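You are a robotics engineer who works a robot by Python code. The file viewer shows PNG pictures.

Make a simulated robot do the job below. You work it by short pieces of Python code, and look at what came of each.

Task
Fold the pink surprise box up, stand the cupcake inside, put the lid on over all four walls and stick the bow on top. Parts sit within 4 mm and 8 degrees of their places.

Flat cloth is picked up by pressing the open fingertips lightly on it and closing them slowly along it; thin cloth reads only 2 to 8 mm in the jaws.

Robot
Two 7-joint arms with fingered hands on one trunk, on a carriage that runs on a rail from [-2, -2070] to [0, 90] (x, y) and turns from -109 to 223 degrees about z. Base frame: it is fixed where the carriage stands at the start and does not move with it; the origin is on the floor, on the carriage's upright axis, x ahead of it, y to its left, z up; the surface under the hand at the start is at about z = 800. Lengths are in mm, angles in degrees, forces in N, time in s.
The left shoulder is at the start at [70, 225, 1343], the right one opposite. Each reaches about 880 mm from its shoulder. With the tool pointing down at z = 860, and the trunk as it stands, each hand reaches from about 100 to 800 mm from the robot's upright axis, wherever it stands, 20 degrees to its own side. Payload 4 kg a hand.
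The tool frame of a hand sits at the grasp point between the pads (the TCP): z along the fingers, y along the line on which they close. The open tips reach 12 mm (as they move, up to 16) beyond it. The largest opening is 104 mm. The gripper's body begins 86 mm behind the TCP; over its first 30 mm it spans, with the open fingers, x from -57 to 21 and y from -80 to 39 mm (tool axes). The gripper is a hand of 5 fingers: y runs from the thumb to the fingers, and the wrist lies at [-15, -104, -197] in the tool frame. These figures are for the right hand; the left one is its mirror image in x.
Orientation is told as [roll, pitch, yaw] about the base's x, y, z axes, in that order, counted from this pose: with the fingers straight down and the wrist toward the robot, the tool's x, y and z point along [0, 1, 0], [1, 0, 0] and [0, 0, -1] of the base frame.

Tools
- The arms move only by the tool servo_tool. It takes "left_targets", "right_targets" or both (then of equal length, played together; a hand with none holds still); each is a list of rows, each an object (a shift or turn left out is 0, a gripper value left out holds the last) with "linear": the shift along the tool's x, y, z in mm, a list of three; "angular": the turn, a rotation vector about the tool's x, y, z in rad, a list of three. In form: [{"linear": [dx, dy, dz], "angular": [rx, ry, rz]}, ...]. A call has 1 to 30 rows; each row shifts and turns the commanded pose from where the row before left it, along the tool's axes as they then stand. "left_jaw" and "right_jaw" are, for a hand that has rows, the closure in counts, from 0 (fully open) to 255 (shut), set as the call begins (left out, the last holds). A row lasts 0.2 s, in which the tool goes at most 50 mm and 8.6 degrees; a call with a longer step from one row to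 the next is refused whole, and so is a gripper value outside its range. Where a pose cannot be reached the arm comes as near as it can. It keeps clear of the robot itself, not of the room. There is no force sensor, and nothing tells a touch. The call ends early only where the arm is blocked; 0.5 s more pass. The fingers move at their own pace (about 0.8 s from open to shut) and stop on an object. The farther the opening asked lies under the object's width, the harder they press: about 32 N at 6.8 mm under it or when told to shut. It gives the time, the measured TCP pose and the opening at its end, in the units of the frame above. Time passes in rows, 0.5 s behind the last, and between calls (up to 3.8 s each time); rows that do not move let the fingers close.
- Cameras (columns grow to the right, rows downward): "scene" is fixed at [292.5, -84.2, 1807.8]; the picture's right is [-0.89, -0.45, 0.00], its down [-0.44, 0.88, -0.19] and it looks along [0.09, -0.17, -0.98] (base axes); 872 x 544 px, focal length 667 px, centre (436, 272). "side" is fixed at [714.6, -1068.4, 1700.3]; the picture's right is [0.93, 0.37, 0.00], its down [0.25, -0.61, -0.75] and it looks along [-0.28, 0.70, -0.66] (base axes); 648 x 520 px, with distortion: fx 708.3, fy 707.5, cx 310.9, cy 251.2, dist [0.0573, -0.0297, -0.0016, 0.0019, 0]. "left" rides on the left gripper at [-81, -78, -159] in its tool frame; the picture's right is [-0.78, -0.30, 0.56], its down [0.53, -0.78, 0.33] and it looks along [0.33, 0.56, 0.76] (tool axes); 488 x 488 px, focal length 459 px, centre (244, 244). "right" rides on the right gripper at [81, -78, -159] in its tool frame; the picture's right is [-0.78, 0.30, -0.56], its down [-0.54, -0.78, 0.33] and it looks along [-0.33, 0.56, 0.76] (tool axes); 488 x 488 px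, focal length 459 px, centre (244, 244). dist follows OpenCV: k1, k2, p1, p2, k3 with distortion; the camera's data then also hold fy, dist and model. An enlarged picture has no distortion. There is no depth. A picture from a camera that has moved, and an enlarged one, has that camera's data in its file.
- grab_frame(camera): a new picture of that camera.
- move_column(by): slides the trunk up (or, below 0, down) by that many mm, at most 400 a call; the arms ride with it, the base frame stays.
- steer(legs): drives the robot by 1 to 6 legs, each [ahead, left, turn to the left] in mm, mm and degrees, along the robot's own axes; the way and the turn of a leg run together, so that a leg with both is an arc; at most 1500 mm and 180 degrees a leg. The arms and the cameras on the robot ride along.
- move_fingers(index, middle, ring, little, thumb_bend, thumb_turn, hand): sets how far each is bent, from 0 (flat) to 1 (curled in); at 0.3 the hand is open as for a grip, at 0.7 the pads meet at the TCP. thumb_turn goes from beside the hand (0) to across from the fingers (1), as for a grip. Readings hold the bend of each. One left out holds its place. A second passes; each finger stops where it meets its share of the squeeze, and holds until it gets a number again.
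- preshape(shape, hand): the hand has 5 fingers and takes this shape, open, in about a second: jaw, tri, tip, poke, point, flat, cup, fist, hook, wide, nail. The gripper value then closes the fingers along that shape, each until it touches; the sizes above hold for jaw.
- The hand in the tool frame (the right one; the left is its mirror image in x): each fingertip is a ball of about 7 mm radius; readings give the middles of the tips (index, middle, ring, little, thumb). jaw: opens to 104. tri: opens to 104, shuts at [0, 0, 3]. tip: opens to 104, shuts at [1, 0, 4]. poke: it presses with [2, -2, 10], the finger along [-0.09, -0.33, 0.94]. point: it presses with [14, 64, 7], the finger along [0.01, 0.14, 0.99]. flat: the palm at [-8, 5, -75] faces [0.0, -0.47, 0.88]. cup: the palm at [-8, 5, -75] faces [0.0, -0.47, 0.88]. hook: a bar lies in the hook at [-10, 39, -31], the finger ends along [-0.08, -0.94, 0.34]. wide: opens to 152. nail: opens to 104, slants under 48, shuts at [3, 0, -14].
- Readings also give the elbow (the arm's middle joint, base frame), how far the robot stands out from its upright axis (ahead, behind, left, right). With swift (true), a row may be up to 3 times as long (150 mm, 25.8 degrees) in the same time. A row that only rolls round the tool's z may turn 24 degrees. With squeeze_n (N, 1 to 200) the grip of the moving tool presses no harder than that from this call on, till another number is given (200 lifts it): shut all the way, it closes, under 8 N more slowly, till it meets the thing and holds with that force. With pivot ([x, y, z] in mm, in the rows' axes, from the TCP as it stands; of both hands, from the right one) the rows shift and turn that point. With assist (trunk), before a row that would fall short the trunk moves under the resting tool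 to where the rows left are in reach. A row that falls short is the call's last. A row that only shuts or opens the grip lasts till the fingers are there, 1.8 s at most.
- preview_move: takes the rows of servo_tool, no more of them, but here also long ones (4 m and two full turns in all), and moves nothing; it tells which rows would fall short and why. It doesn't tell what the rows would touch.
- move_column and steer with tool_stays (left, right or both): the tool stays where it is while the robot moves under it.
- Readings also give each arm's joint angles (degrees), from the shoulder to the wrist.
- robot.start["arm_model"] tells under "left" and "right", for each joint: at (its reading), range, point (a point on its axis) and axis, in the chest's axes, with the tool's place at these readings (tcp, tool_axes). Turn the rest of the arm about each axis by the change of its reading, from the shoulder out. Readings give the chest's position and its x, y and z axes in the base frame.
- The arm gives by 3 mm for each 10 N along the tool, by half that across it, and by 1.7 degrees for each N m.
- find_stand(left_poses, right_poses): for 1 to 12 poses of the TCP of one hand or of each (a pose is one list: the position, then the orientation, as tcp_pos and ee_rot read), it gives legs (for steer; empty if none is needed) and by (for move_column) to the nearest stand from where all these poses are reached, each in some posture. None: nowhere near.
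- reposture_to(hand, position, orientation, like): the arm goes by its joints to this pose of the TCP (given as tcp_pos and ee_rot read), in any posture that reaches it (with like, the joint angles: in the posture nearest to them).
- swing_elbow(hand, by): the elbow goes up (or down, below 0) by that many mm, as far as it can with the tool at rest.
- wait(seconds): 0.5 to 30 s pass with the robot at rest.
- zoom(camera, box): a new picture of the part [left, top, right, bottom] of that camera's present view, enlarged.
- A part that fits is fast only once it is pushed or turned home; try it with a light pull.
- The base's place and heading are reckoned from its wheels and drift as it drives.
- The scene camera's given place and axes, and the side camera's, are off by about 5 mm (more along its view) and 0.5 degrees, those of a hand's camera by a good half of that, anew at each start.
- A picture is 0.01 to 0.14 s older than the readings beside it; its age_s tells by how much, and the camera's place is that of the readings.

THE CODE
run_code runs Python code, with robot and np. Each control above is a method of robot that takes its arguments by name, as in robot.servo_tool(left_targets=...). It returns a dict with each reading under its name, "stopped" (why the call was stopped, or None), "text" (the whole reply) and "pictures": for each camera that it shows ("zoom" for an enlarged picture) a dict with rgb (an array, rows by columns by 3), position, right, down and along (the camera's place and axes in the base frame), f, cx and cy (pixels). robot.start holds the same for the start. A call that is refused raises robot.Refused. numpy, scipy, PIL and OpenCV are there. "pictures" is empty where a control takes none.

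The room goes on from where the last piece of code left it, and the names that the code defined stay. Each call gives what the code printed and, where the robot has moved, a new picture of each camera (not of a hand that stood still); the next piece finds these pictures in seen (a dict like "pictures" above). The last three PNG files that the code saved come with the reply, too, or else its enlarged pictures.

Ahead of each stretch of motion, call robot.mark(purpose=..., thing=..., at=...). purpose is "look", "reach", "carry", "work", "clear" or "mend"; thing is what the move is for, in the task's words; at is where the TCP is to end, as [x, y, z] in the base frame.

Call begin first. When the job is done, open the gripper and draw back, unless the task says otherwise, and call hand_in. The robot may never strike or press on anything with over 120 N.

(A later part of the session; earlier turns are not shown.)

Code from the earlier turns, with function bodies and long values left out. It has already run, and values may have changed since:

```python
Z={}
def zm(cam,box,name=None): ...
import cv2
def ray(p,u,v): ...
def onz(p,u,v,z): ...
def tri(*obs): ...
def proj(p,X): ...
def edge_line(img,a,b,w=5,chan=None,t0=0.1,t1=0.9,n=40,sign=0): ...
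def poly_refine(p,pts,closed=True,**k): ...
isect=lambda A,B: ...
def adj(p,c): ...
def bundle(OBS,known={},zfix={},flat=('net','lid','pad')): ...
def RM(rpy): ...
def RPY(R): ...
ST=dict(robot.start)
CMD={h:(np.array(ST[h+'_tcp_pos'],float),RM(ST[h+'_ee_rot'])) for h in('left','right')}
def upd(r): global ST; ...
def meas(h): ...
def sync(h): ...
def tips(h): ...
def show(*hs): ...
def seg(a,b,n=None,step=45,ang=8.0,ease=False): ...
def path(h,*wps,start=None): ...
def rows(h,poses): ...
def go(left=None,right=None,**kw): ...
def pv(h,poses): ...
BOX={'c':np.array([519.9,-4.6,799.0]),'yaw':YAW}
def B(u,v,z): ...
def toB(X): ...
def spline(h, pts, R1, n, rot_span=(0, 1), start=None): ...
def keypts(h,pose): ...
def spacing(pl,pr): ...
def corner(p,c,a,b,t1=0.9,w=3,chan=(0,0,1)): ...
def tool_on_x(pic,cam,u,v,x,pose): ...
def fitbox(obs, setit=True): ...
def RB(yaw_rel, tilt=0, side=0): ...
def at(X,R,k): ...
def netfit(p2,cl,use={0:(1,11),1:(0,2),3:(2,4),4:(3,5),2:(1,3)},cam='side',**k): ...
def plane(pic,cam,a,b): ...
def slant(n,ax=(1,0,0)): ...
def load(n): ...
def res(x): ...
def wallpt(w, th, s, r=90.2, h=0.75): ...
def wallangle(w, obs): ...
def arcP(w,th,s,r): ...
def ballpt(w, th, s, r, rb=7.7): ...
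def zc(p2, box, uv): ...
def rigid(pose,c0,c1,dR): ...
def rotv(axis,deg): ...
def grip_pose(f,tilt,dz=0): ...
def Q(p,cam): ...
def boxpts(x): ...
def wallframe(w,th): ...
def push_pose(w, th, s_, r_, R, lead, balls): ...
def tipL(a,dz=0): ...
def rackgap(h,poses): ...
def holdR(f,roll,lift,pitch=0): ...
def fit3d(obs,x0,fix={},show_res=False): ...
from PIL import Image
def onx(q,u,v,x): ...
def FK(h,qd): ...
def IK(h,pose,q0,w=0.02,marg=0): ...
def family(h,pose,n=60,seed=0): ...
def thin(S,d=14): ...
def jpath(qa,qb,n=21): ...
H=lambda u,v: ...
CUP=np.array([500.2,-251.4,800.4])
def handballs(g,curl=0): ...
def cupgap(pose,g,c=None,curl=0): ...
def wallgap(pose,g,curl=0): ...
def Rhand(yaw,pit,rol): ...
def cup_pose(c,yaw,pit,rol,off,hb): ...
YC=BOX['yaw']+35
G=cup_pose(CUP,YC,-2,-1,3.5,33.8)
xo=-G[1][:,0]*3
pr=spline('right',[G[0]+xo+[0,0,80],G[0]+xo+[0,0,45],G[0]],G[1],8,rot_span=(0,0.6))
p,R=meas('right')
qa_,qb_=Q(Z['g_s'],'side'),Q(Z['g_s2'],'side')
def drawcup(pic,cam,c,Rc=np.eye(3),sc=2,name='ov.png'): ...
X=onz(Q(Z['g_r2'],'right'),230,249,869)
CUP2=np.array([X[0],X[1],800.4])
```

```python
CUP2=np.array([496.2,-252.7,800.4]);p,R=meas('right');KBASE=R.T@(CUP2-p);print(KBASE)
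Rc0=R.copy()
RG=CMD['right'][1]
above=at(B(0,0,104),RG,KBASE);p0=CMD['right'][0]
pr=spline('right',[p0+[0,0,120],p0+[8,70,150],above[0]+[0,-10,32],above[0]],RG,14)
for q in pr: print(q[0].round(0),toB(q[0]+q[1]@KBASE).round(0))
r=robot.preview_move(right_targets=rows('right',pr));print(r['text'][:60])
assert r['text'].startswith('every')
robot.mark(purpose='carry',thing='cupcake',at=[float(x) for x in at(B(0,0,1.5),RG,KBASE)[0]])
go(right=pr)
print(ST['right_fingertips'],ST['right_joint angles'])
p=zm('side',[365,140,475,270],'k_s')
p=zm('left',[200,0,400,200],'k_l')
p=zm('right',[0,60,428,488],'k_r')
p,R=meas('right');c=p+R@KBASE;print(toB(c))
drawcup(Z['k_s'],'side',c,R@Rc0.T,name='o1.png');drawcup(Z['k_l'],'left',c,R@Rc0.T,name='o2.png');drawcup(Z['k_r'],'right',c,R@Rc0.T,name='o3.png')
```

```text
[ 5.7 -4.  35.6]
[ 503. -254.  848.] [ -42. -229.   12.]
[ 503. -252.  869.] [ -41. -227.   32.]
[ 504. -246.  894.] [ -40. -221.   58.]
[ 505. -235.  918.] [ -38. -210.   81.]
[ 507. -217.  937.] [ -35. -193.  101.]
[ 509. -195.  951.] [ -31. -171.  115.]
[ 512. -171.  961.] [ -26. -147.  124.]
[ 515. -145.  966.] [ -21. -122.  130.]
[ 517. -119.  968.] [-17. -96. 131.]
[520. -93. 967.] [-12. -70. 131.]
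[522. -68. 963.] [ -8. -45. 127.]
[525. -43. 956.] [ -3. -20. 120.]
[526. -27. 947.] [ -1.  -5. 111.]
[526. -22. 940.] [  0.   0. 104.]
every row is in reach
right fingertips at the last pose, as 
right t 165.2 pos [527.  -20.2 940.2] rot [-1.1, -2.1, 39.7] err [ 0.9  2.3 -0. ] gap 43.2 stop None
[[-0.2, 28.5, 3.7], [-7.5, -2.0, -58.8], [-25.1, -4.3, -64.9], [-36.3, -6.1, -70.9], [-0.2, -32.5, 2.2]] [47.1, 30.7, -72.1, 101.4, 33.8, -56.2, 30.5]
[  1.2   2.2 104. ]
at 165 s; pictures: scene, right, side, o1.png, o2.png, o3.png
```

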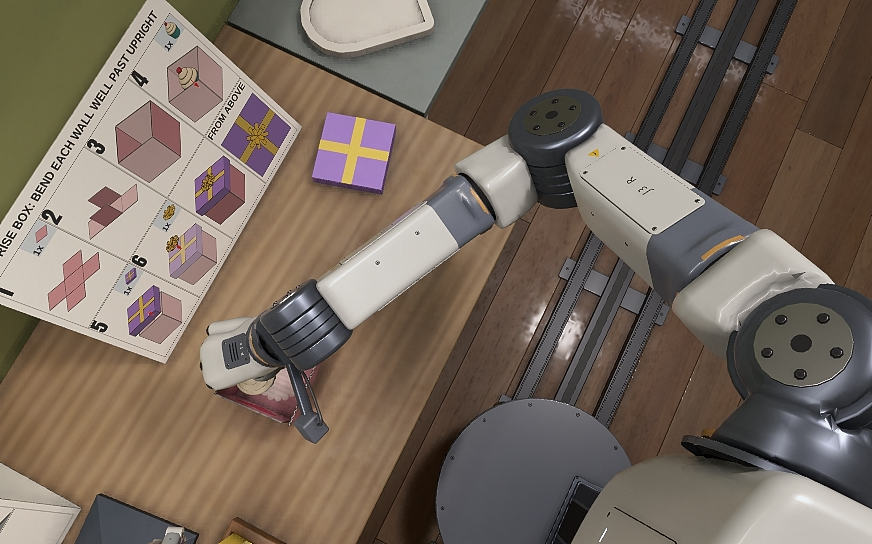

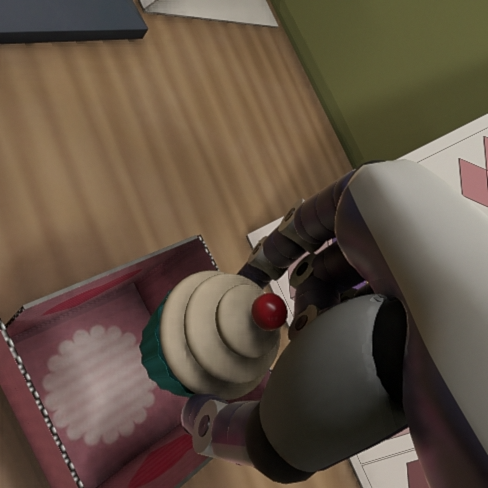

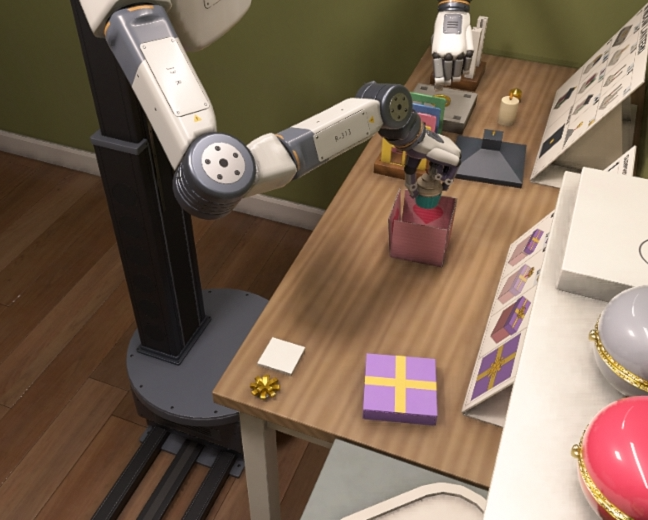

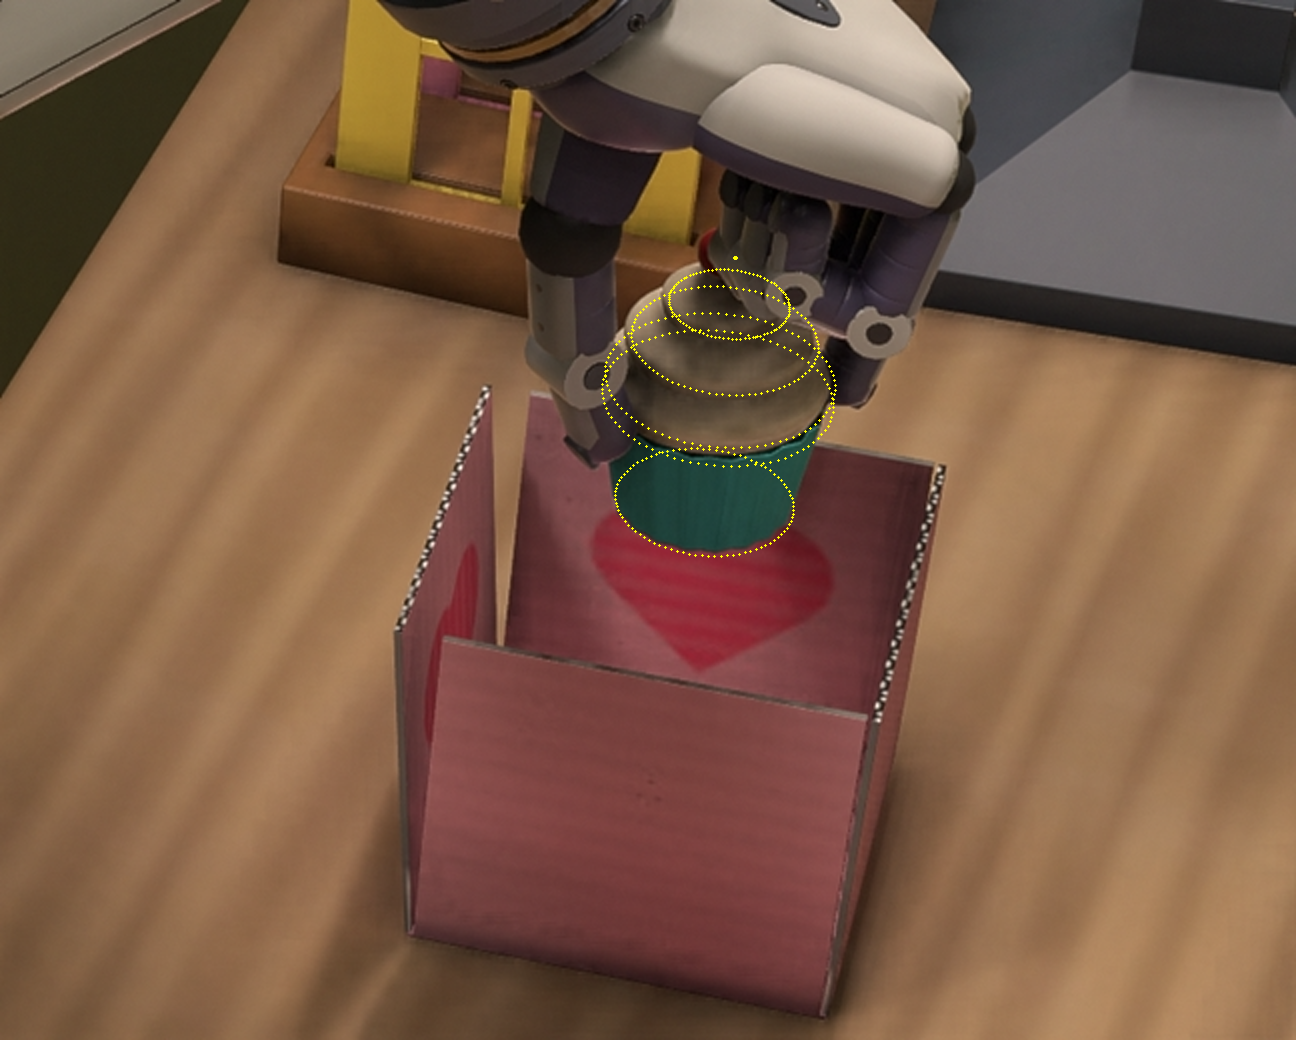

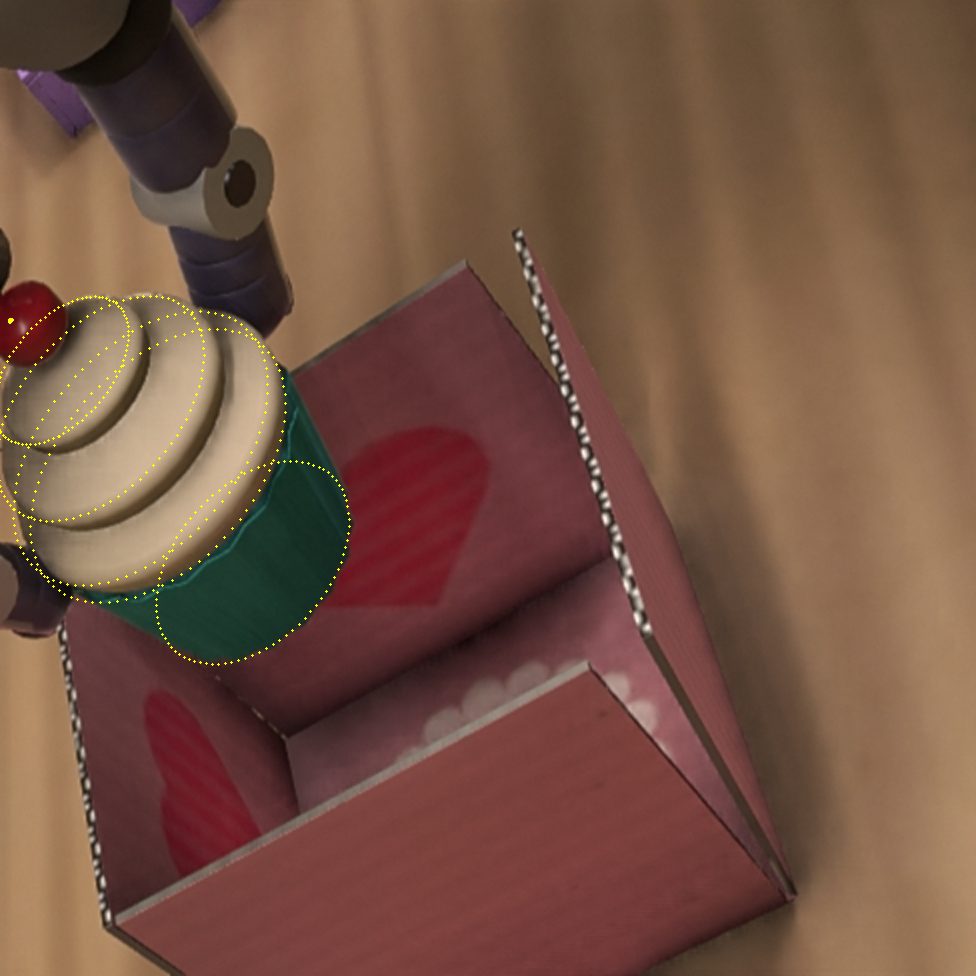

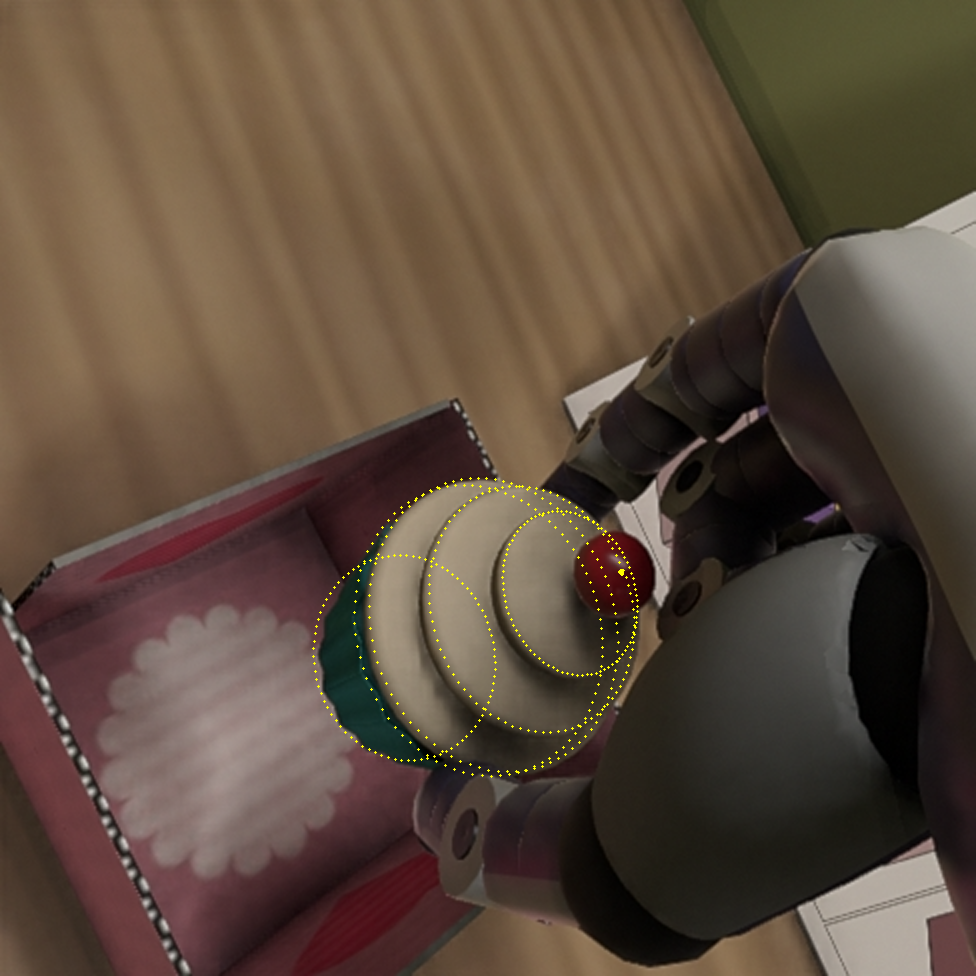

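```python
def onx(q,u,v,x,p,R):
    o,d=ray(q,u,v);o=R.T@(o-p);d=R.T@d;return (o+d*(x-o[0])/d[0]).round(1)
pg=np.array([501.4,-254.6,836.4]);Rg_=RM([-1.0,-1.8,39.6])
for x in (-48,-51,-54):
    print(x,'open PIP',onx(Q(Z['g_s'],'side'),919/2,641/2,x,pg,Rg_),'DIP',onx(Q(Z['g_s'],'side'),743/2,620/2,x+4,pg,Rg_),'MCP',onx(Q(Z['g_s'],'side'),975/2,388/2,x+4,pg,Rg_),
      'now PIP',onx(Q(Z['k_s'],'side'),879/2,333/2,x,*meas('right')))
print(tri((Q(Z['k_s'],'side'),879/2,333/2),(Q(Z['k_s'],'side'),879/2,333.1/2))[1])
p=zm('scene',[190,300,340,440],'k_c');Image.fromarray(p['rgb']).resize((1744,1088)).save('o1.png')
p=zm('left',[100,0,320,220],'k_l2');Image.fromarray(p['rgb']).resize((976,976)).save('o2.png')
```

```text
-48 open PIP [-48.   13.5 -40.4] DIP [-44.   -7.1 -47.3] MCP [-44.   20.6 -75.5] now PIP [-48.    6.7 -44.7]
-51 open PIP [-51.   12.1 -43.8] DIP [-47.   -8.4 -50.6] MCP [-47.   19.2 -78.8] now PIP [-51.    5.  -47.1]
-54 open PIP [-54.   10.7 -47.2] DIP [-50.   -9.7 -54. ] MCP [-50.   17.8 -82. ] now PIP [-54.    3.3 -49.5]
[0.0, 0.0]
at 165 s; pictures: o1.png, o2.png
```

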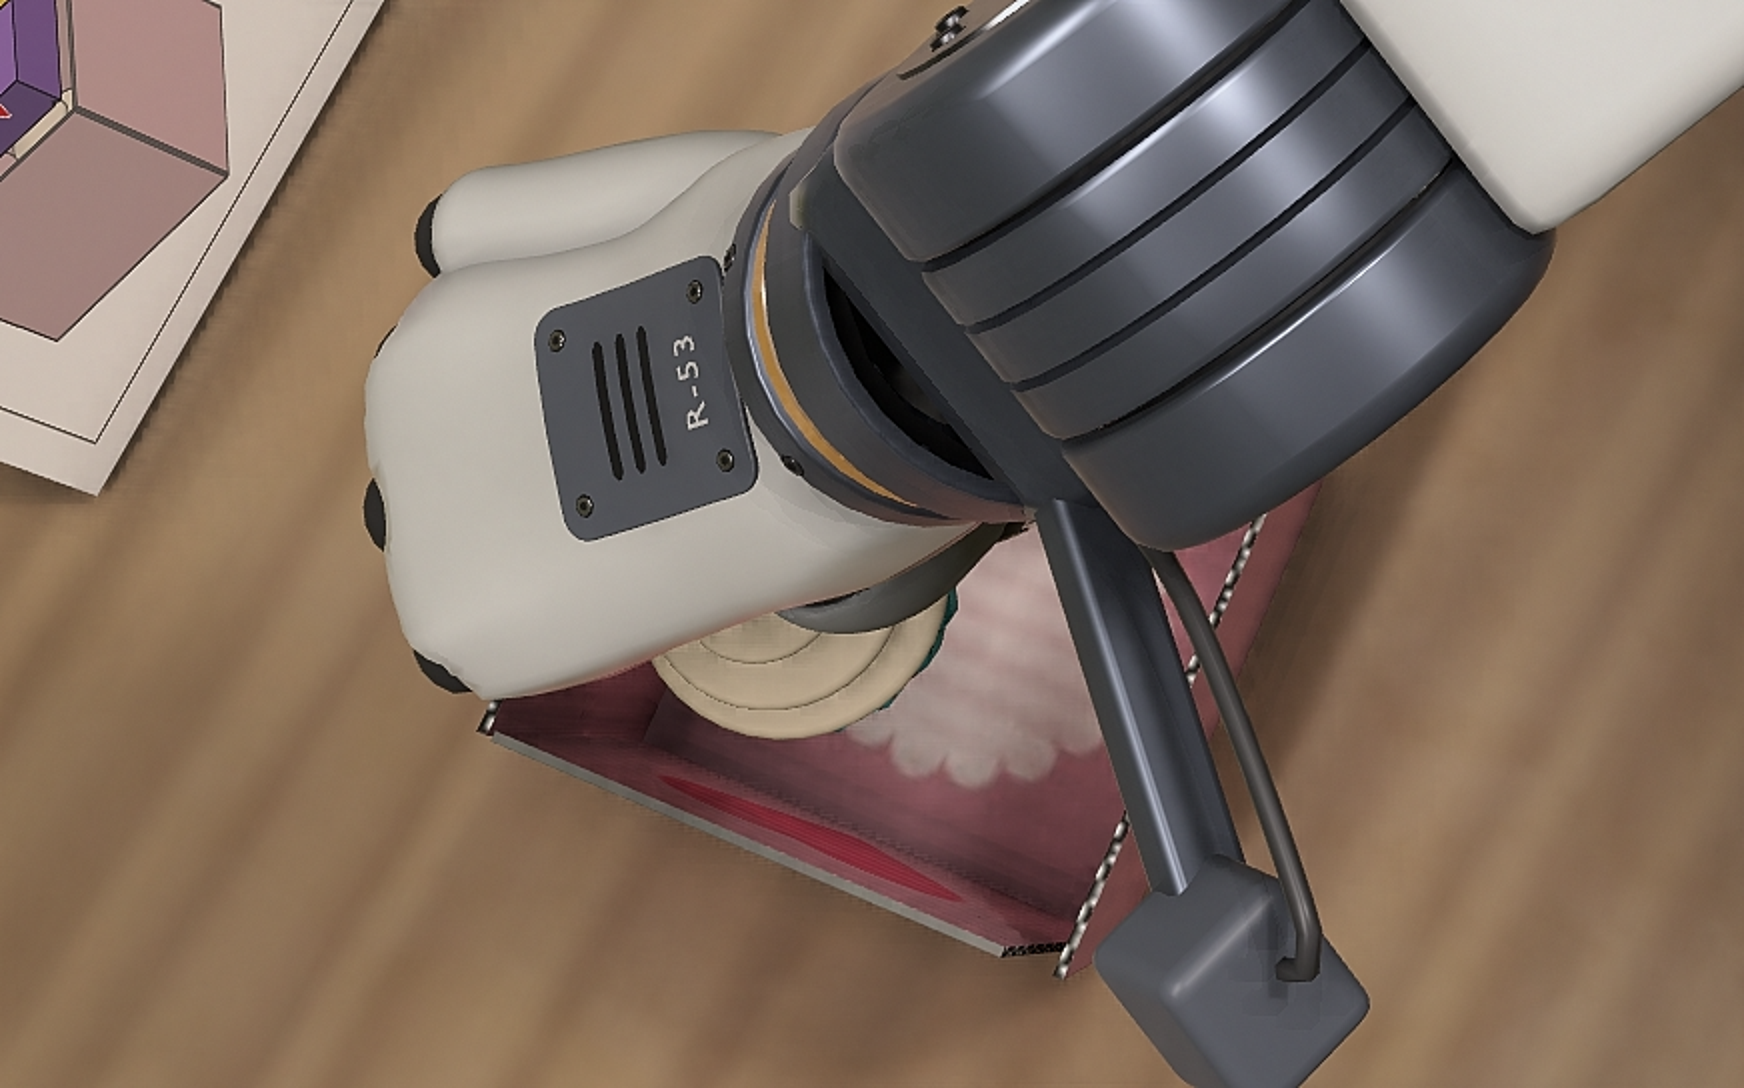

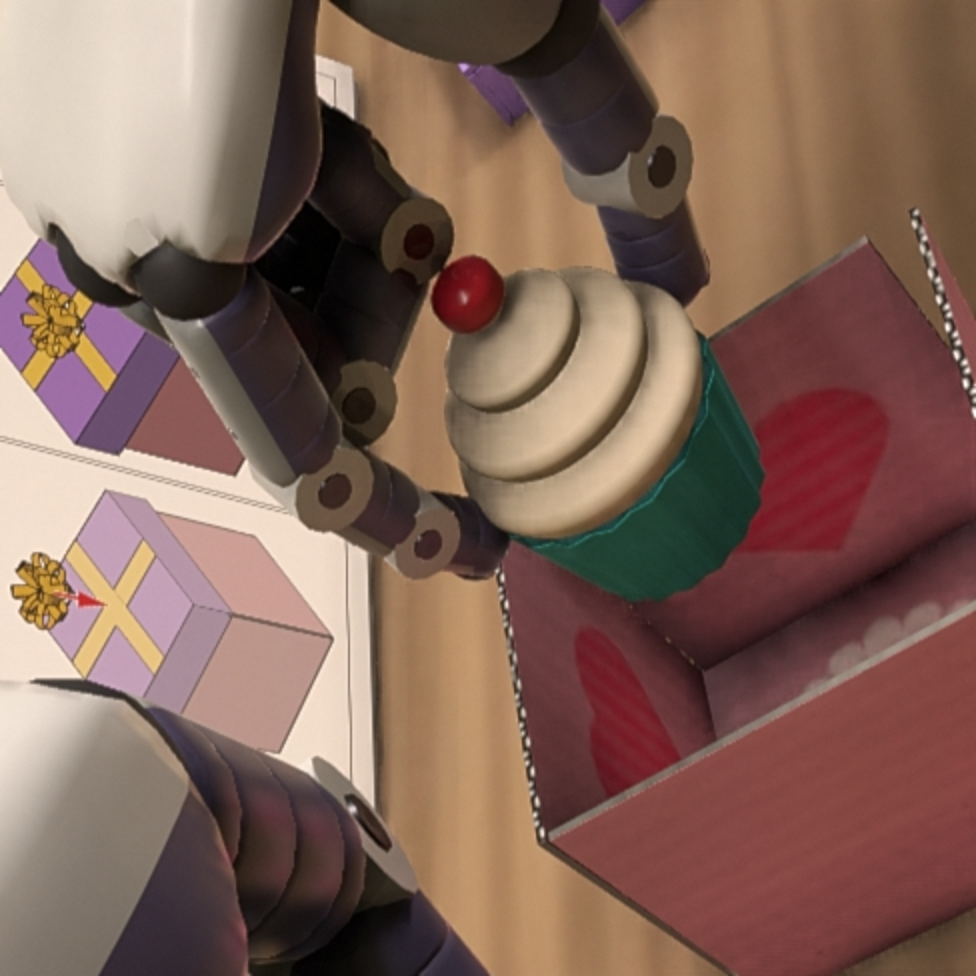

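```python
def handballs(g,curl=0):
    y=g/2+7; f=g/71.5;A=np.array
    iT=A([1,y,3.2]);iD=A([0,14.8+30.7*f,-10.5]);iP=A([3,23.7+20.6*f**0.9,-33-4.5*f]); iM=A([8,28.6,-78])
    tT=A([0,-y-1,3]); tI=A([-1,-15.5-35*f**0.9,-16.4-2.6*f]); tM=A([0,-28-21*f**0.9,-49])
    mx=lambda a,b:A(a)*(1-curl)+curl*A(b)
    mP=mx([-14,31.2,-30.4],[-12,24,-31]);mD=mx([-12,2.1,-31.9],[-10,-3.3,-40])
    rP=mx([-29,26,-35],[-28,18,-37]);rD=mx([-27,-2,-39],[-26,-6,-47]);lP=mx([-43.5,12,-44],[-43,5,-47]);lD=mx([-39,-8,-50],[-39,-11,-58])
    caps=[(iT,iD,7,8),(iD,iP,8,9.5),(iP,iM,9.5,11),(tT,tI,7.5,9.5),(tI,tM,9.5,11.5),(tM,A([0,-38-5*f,-75]),11.5,18),
          (mP,mD,9.5,8),(mP,A([-13,31,-80]),9.5,11),(rP,rD,9,8),(lP,lD,8,7.5),
          (lP,A([-47,19,-79]),8,10),(rP,A([-31,26,-82]),9,10)]
    out=[]
    for a,b,ra,rb in caps:
        for t in np.linspace(0,1,8): out.append(np.r_[a+(b-a)*t,ra+(rb-ra)*t])
    return np.array(out)
for th in (23,26,29,32,35):
    R_=rotv([0,0,1],th-35)@RG;pb=at(B(-0.5,0.3,1.5),R_,KBASE)
    print(th,wallgap(pb,47,1),wallgap(pb,56,0))
```

```text
23 {'far': 4.3, 'near': 8.0, 'left': 24.5, 'right': -1.2} {'far': 2.2, 'near': 6.5, 'left': 24.0, 'right': -0.8}
26 {'far': 5.1, 'near': 9.0, 'left': 22.8, 'right': -0.6} {'far': 2.2, 'near': 7.6, 'left': 22.3, 'right': -0.2}
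29 {'far': 6.0, 'near': 10.2, 'left': 21.3, 'right': 0.1} {'far': 1.3, 'near': 8.8, 'left': 20.6, 'right': 0.5}
32 {'far': 5.3, 'near': 11.5, 'left': 19.7, 'right': 0.9} {'far': 0.5, 'near': 10.1, 'left': 18.7, 'right': 1.3}
35 {'far': 4.5, 'near': 12.8, 'left': 18.2, 'right': 1.6} {'far': -0.1, 'near': 11.4, 'left': 16.8, 'right': 2.3}
at 165 s; pictures: none, as the robot has not moved
```

```python
KB2=np.array([4.6,-3.9,35.6])
RP=RG@rotv([0,1,0],-1.5)
print('up vec',-RP[:,2],-RG[:,2])
fin=at(B(-0.3,0.3,1.5),RP,KB2);print(wallgap(fin,47,1),wallgap(fin,56,0),fin[0])
pre=at(B(-0.5,0.5,7.5),RP,KB2)
pr=path('right',(pre[0],RP,dict(n=7,ease=True)))
for q in pr:print(q[0].round(1),wallgap(q,47,1))
r=robot.preview_move(right_targets=rows('right',pr+[fin]));print(r['text'][:30])
```

```text
up vec [-0.1  0.   1. ] [-0. -0.  1.]
{'far': 6.6, 'near': 10.8, 'left': 15.4, 'right': 4.7} {'far': 1.5, 'near': 9.5, 'left': 14.4, 'right': 5.0} [524.4 -20.7 837.8]
[526.  -22.4 934.9] {'far': 38.8, 'near': 47.3, 'left': 46.0, 'right': 40.7}
[525.7 -22.1 921.1] {'far': 27.3, 'near': 38.2, 'left': 36.0, 'right': 30.8}
[525.3 -21.7 902.3] {'far': 15.9, 'near': 29.6, 'left': 26.9, 'right': 22.1}
[524.9 -21.3 881.7] {'far': 10.2, 'near': 21.4, 'left': 22.2, 'right': 15.7}
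[524.5 -20.9 862.9] {'far': 9.9, 'near': 17.0, 'left': 17.5, 'right': 14.2}
[524.3 -20.6 849.1] {'far': 8.3, 'near': 13.8, 'left': 15.7, 'right': 9.8}
[524.1 -20.5 843.8] {'far': 7.7, 'near': 12.2, 'left': 15.4, 'right': 7.5}
every row is in reach
right fi
at 165 s; pictures: scene, side
```

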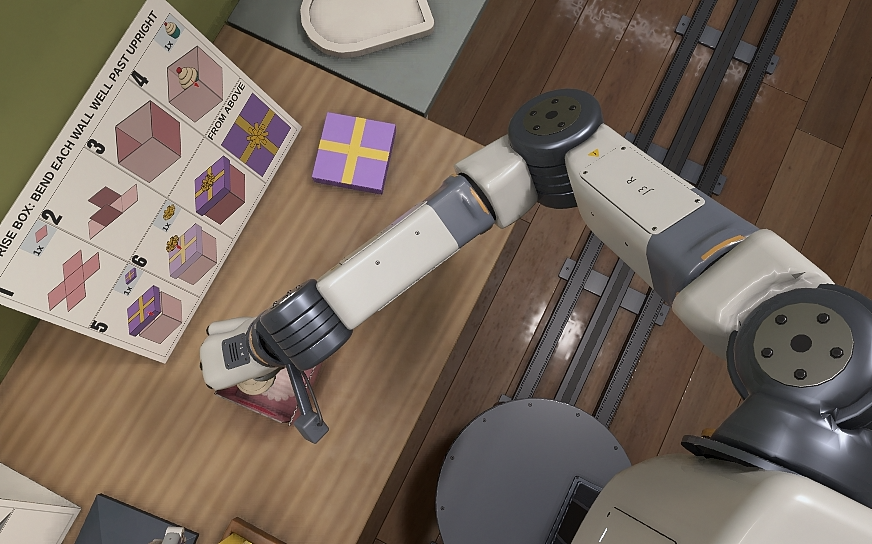

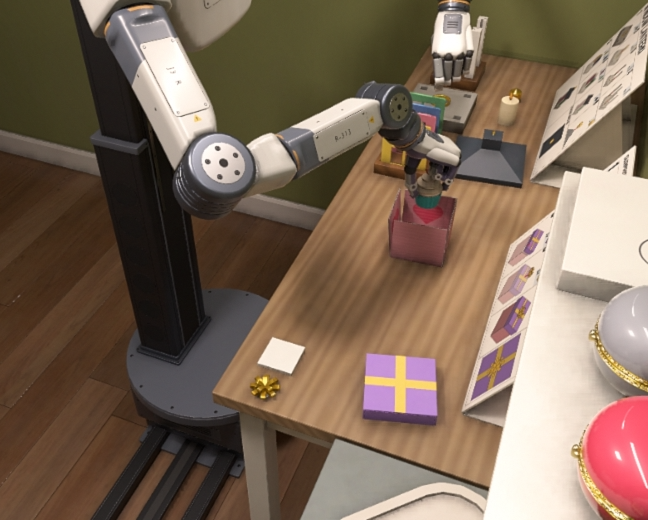

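```python
robot.mark(purpose='carry',thing='cupcake',at=[float(x) for x in fin[0]])
go(right=pr)
p,R=meas('right');c=p+R@KB2;print('base in box',toB(c),ST['right_fingertips'])
_=zm('right',[60,170,378,488],'m_r');_=zm('scene',[190,318,360,432],'m_c');_=zm('side',[365,160,475,270],'m_s')
Rcup=R@rotv([0,1,0],-2.2)@Rc0.T
drawcup(Z['m_r'],'right',c,Rcup,name='o1.png');drawcup(Z['m_c'],'scene',c,Rcup,name='o2.png');Image.fromarray(Z['m_s']['rgb']).resize((1296,1040)).save('o3.png')
```

```text
right t 166.9 pos [525.2 -20.5 843.7] rot [-2.5, -2.1, 40.0] err [ 1.1 -0.  -0.1] gap 43.1 stop None
base in box [0.6 0.4 7.4] [[-0.2, 28.5, 3.7], [-7.5, -2.0, -58.8], [-25.1, -4.3, -64.9], [-36.3, -6.1, -70.9], [-0.2, -32.5, 2.2]]
at 167 s; pictures: scene, right, side, o1.png, o2.png, o3.png
```

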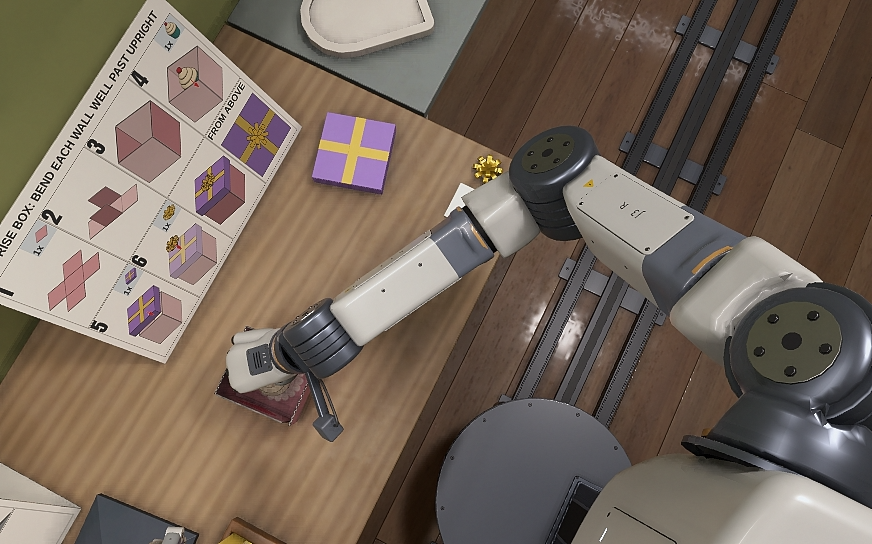

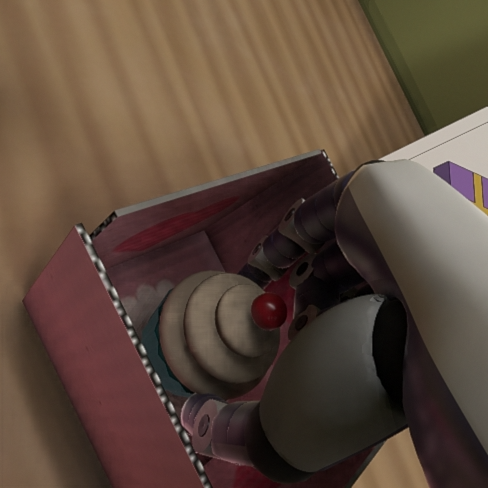

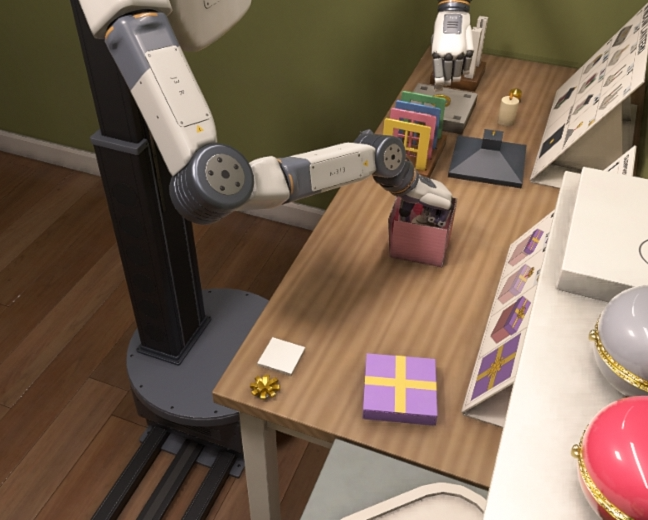

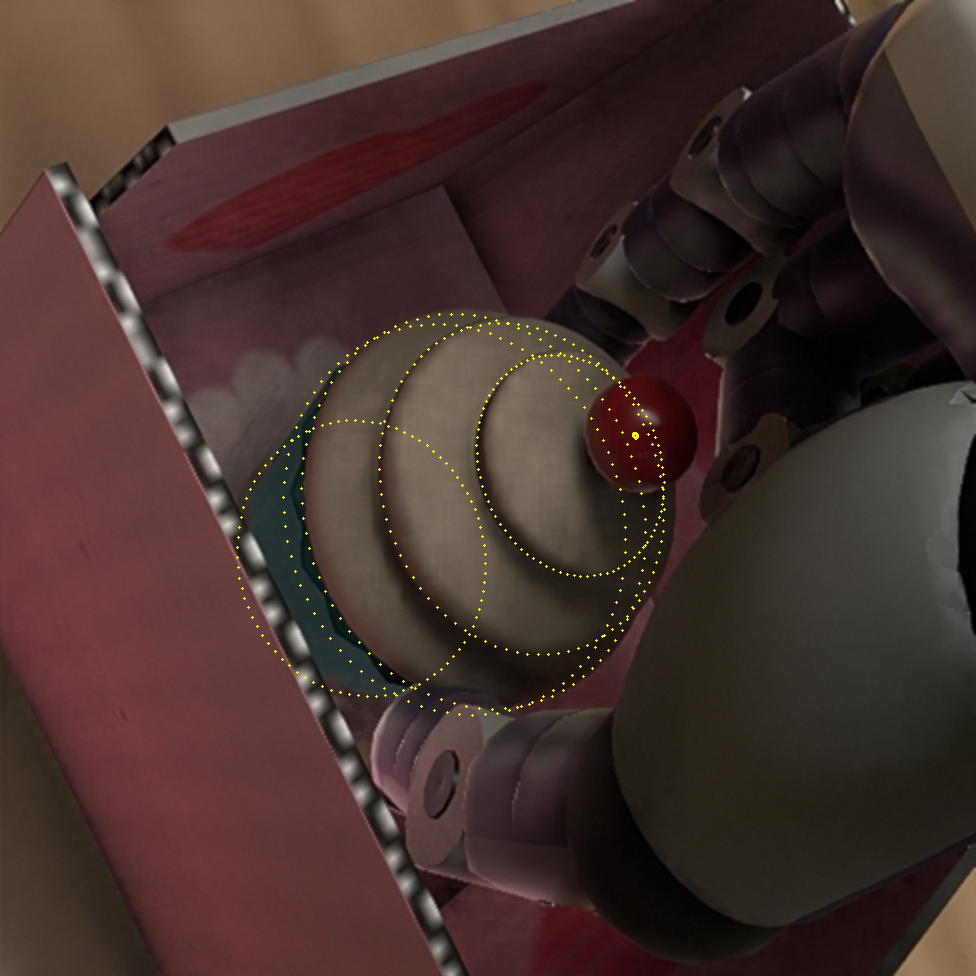

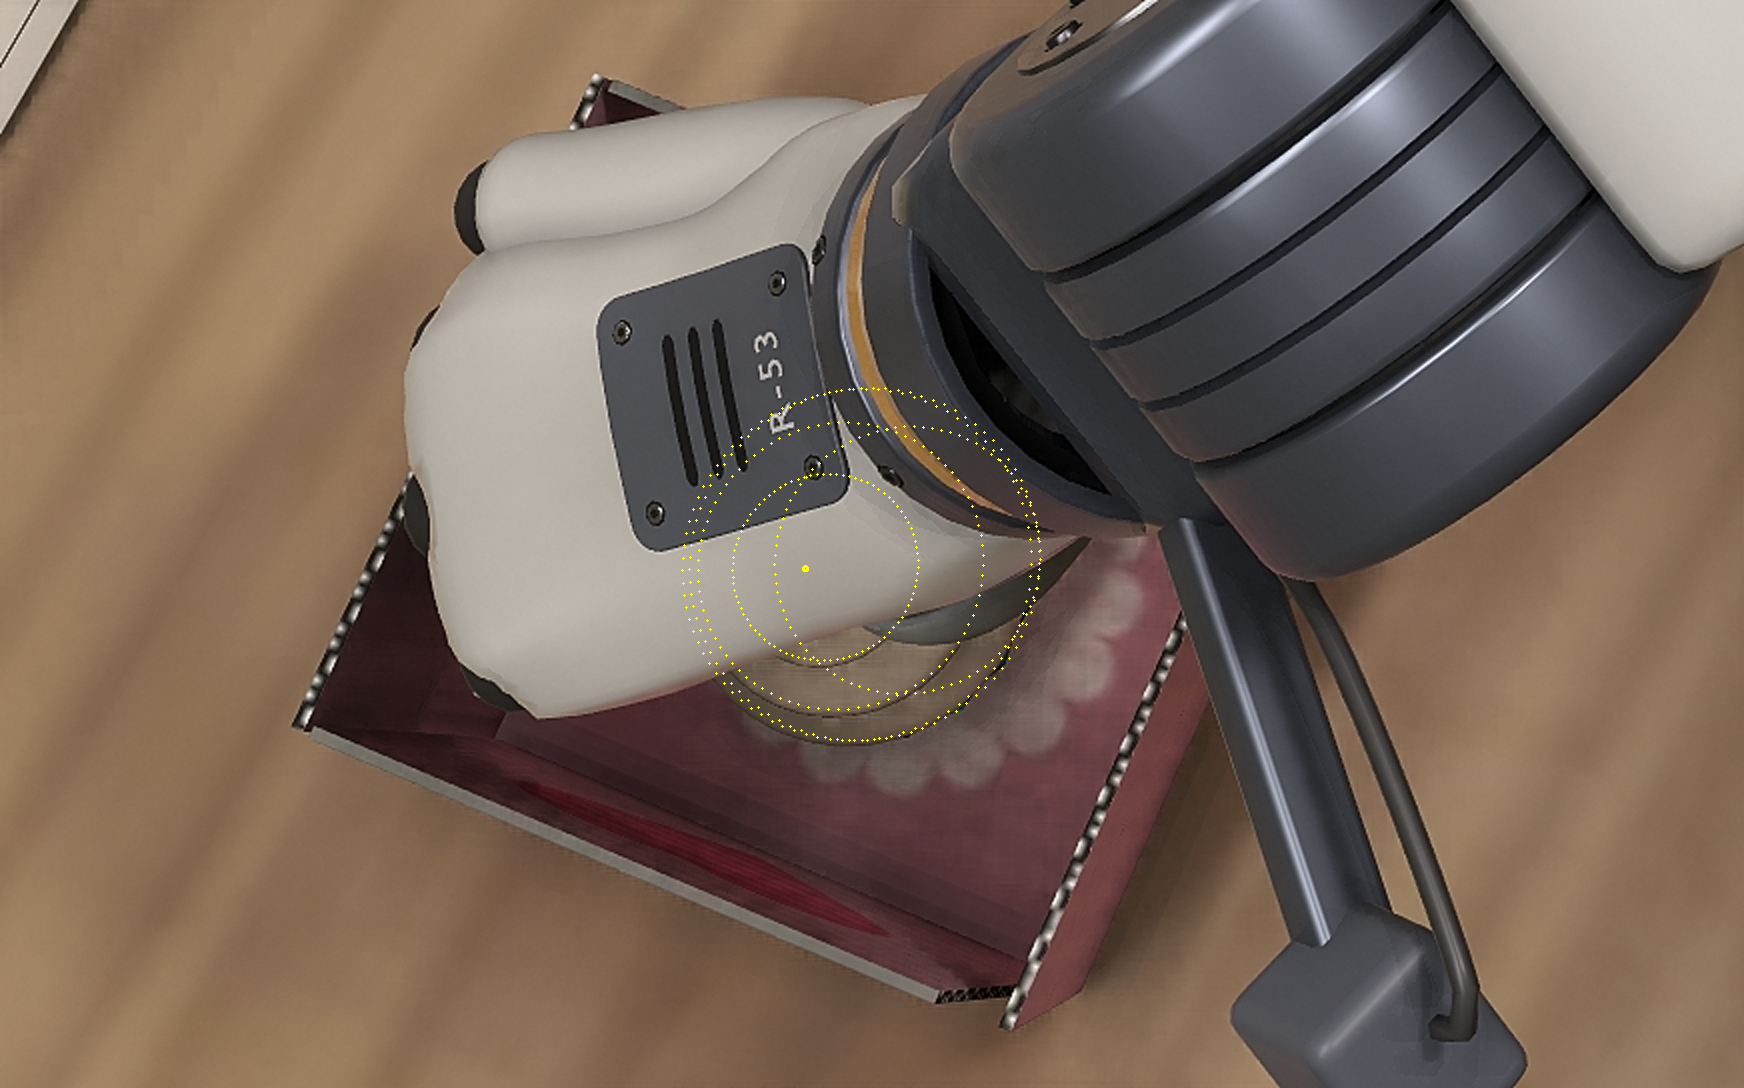

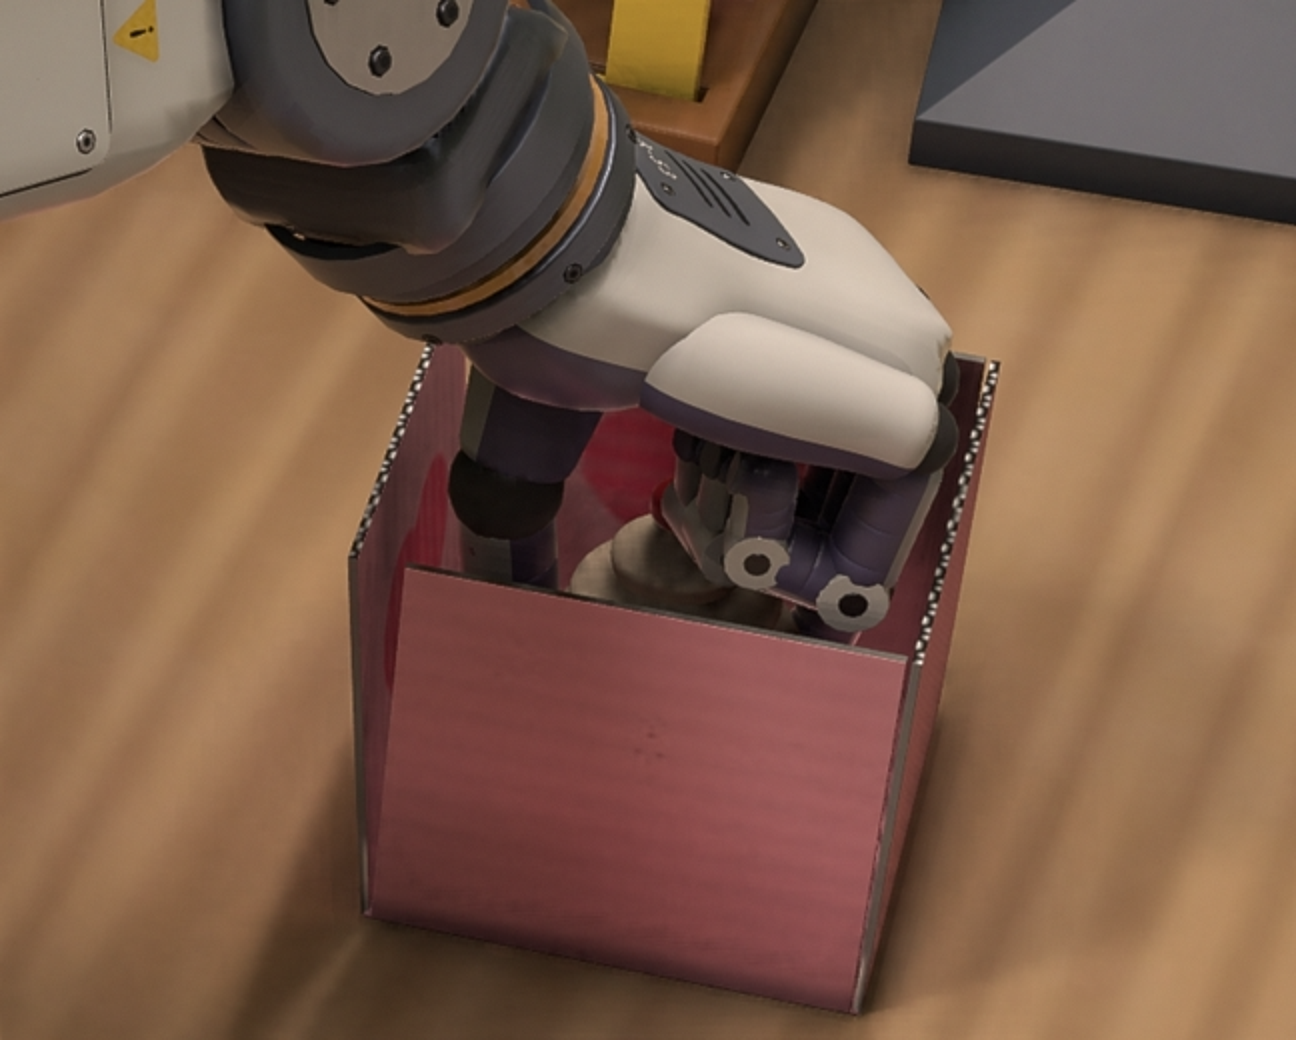

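```python
p0=CMD['right'][0]
robot.mark(purpose='carry',thing='cupcake',at=[float(x) for x in p0+[-0.6,-0.2,-5.8]])
go(right=path('right',(p0+[-0.6,-0.2,-5.8],None,dict(n=3,ease=True))))
p,R=meas('right');print('base in box',toB(p+R@KB2))
robot.mark(purpose='clear',thing='cupcake',at=[float(x) for x in CMD['right'][0]])
go(right=[CMD['right']],right_jaw=113)
print(ST['right_fingertips'])
_=zm('right',[60,170,378,488],'n_r');_=zm('scene',[190,318,360,432],'n_c');_=zm('side',[365,160,475,270],'n_s')
drawcup(Z['n_r'],'right',B(0,0,1.5),name='o1.png');drawcup(Z['n_c'],'scene',B(0,0,1.5),name='o2.png');Image.fromarray(Z['n_s']['rgb']).resize((1296,1040)).save('o3.png')
```

```text
right t 167.8 pos [523.9 -21.  838.7] rot [-2.5, -2.1, 39.9] err [ 0.4 -0.3  0.7] gap 43.1 stop None
base in box [-0.7  0.   2.4]
right t 169.2 pos [523.8 -21.4 838.7] rot [-2.5, -2.1, 39.7] err [ 0.3 -0.7  0.7] gap 60.4 stop None
[[-1.2, 35.5, 4.7], [-8.7, -3.8, -47.3], [-24.5, -7.8, -57.7], [-35.7, -8.1, -62.0], [0.1, -37.0, 2.8]]
at 169 s; pictures: scene, right, side, o1.png, o2.png, o3.png
```

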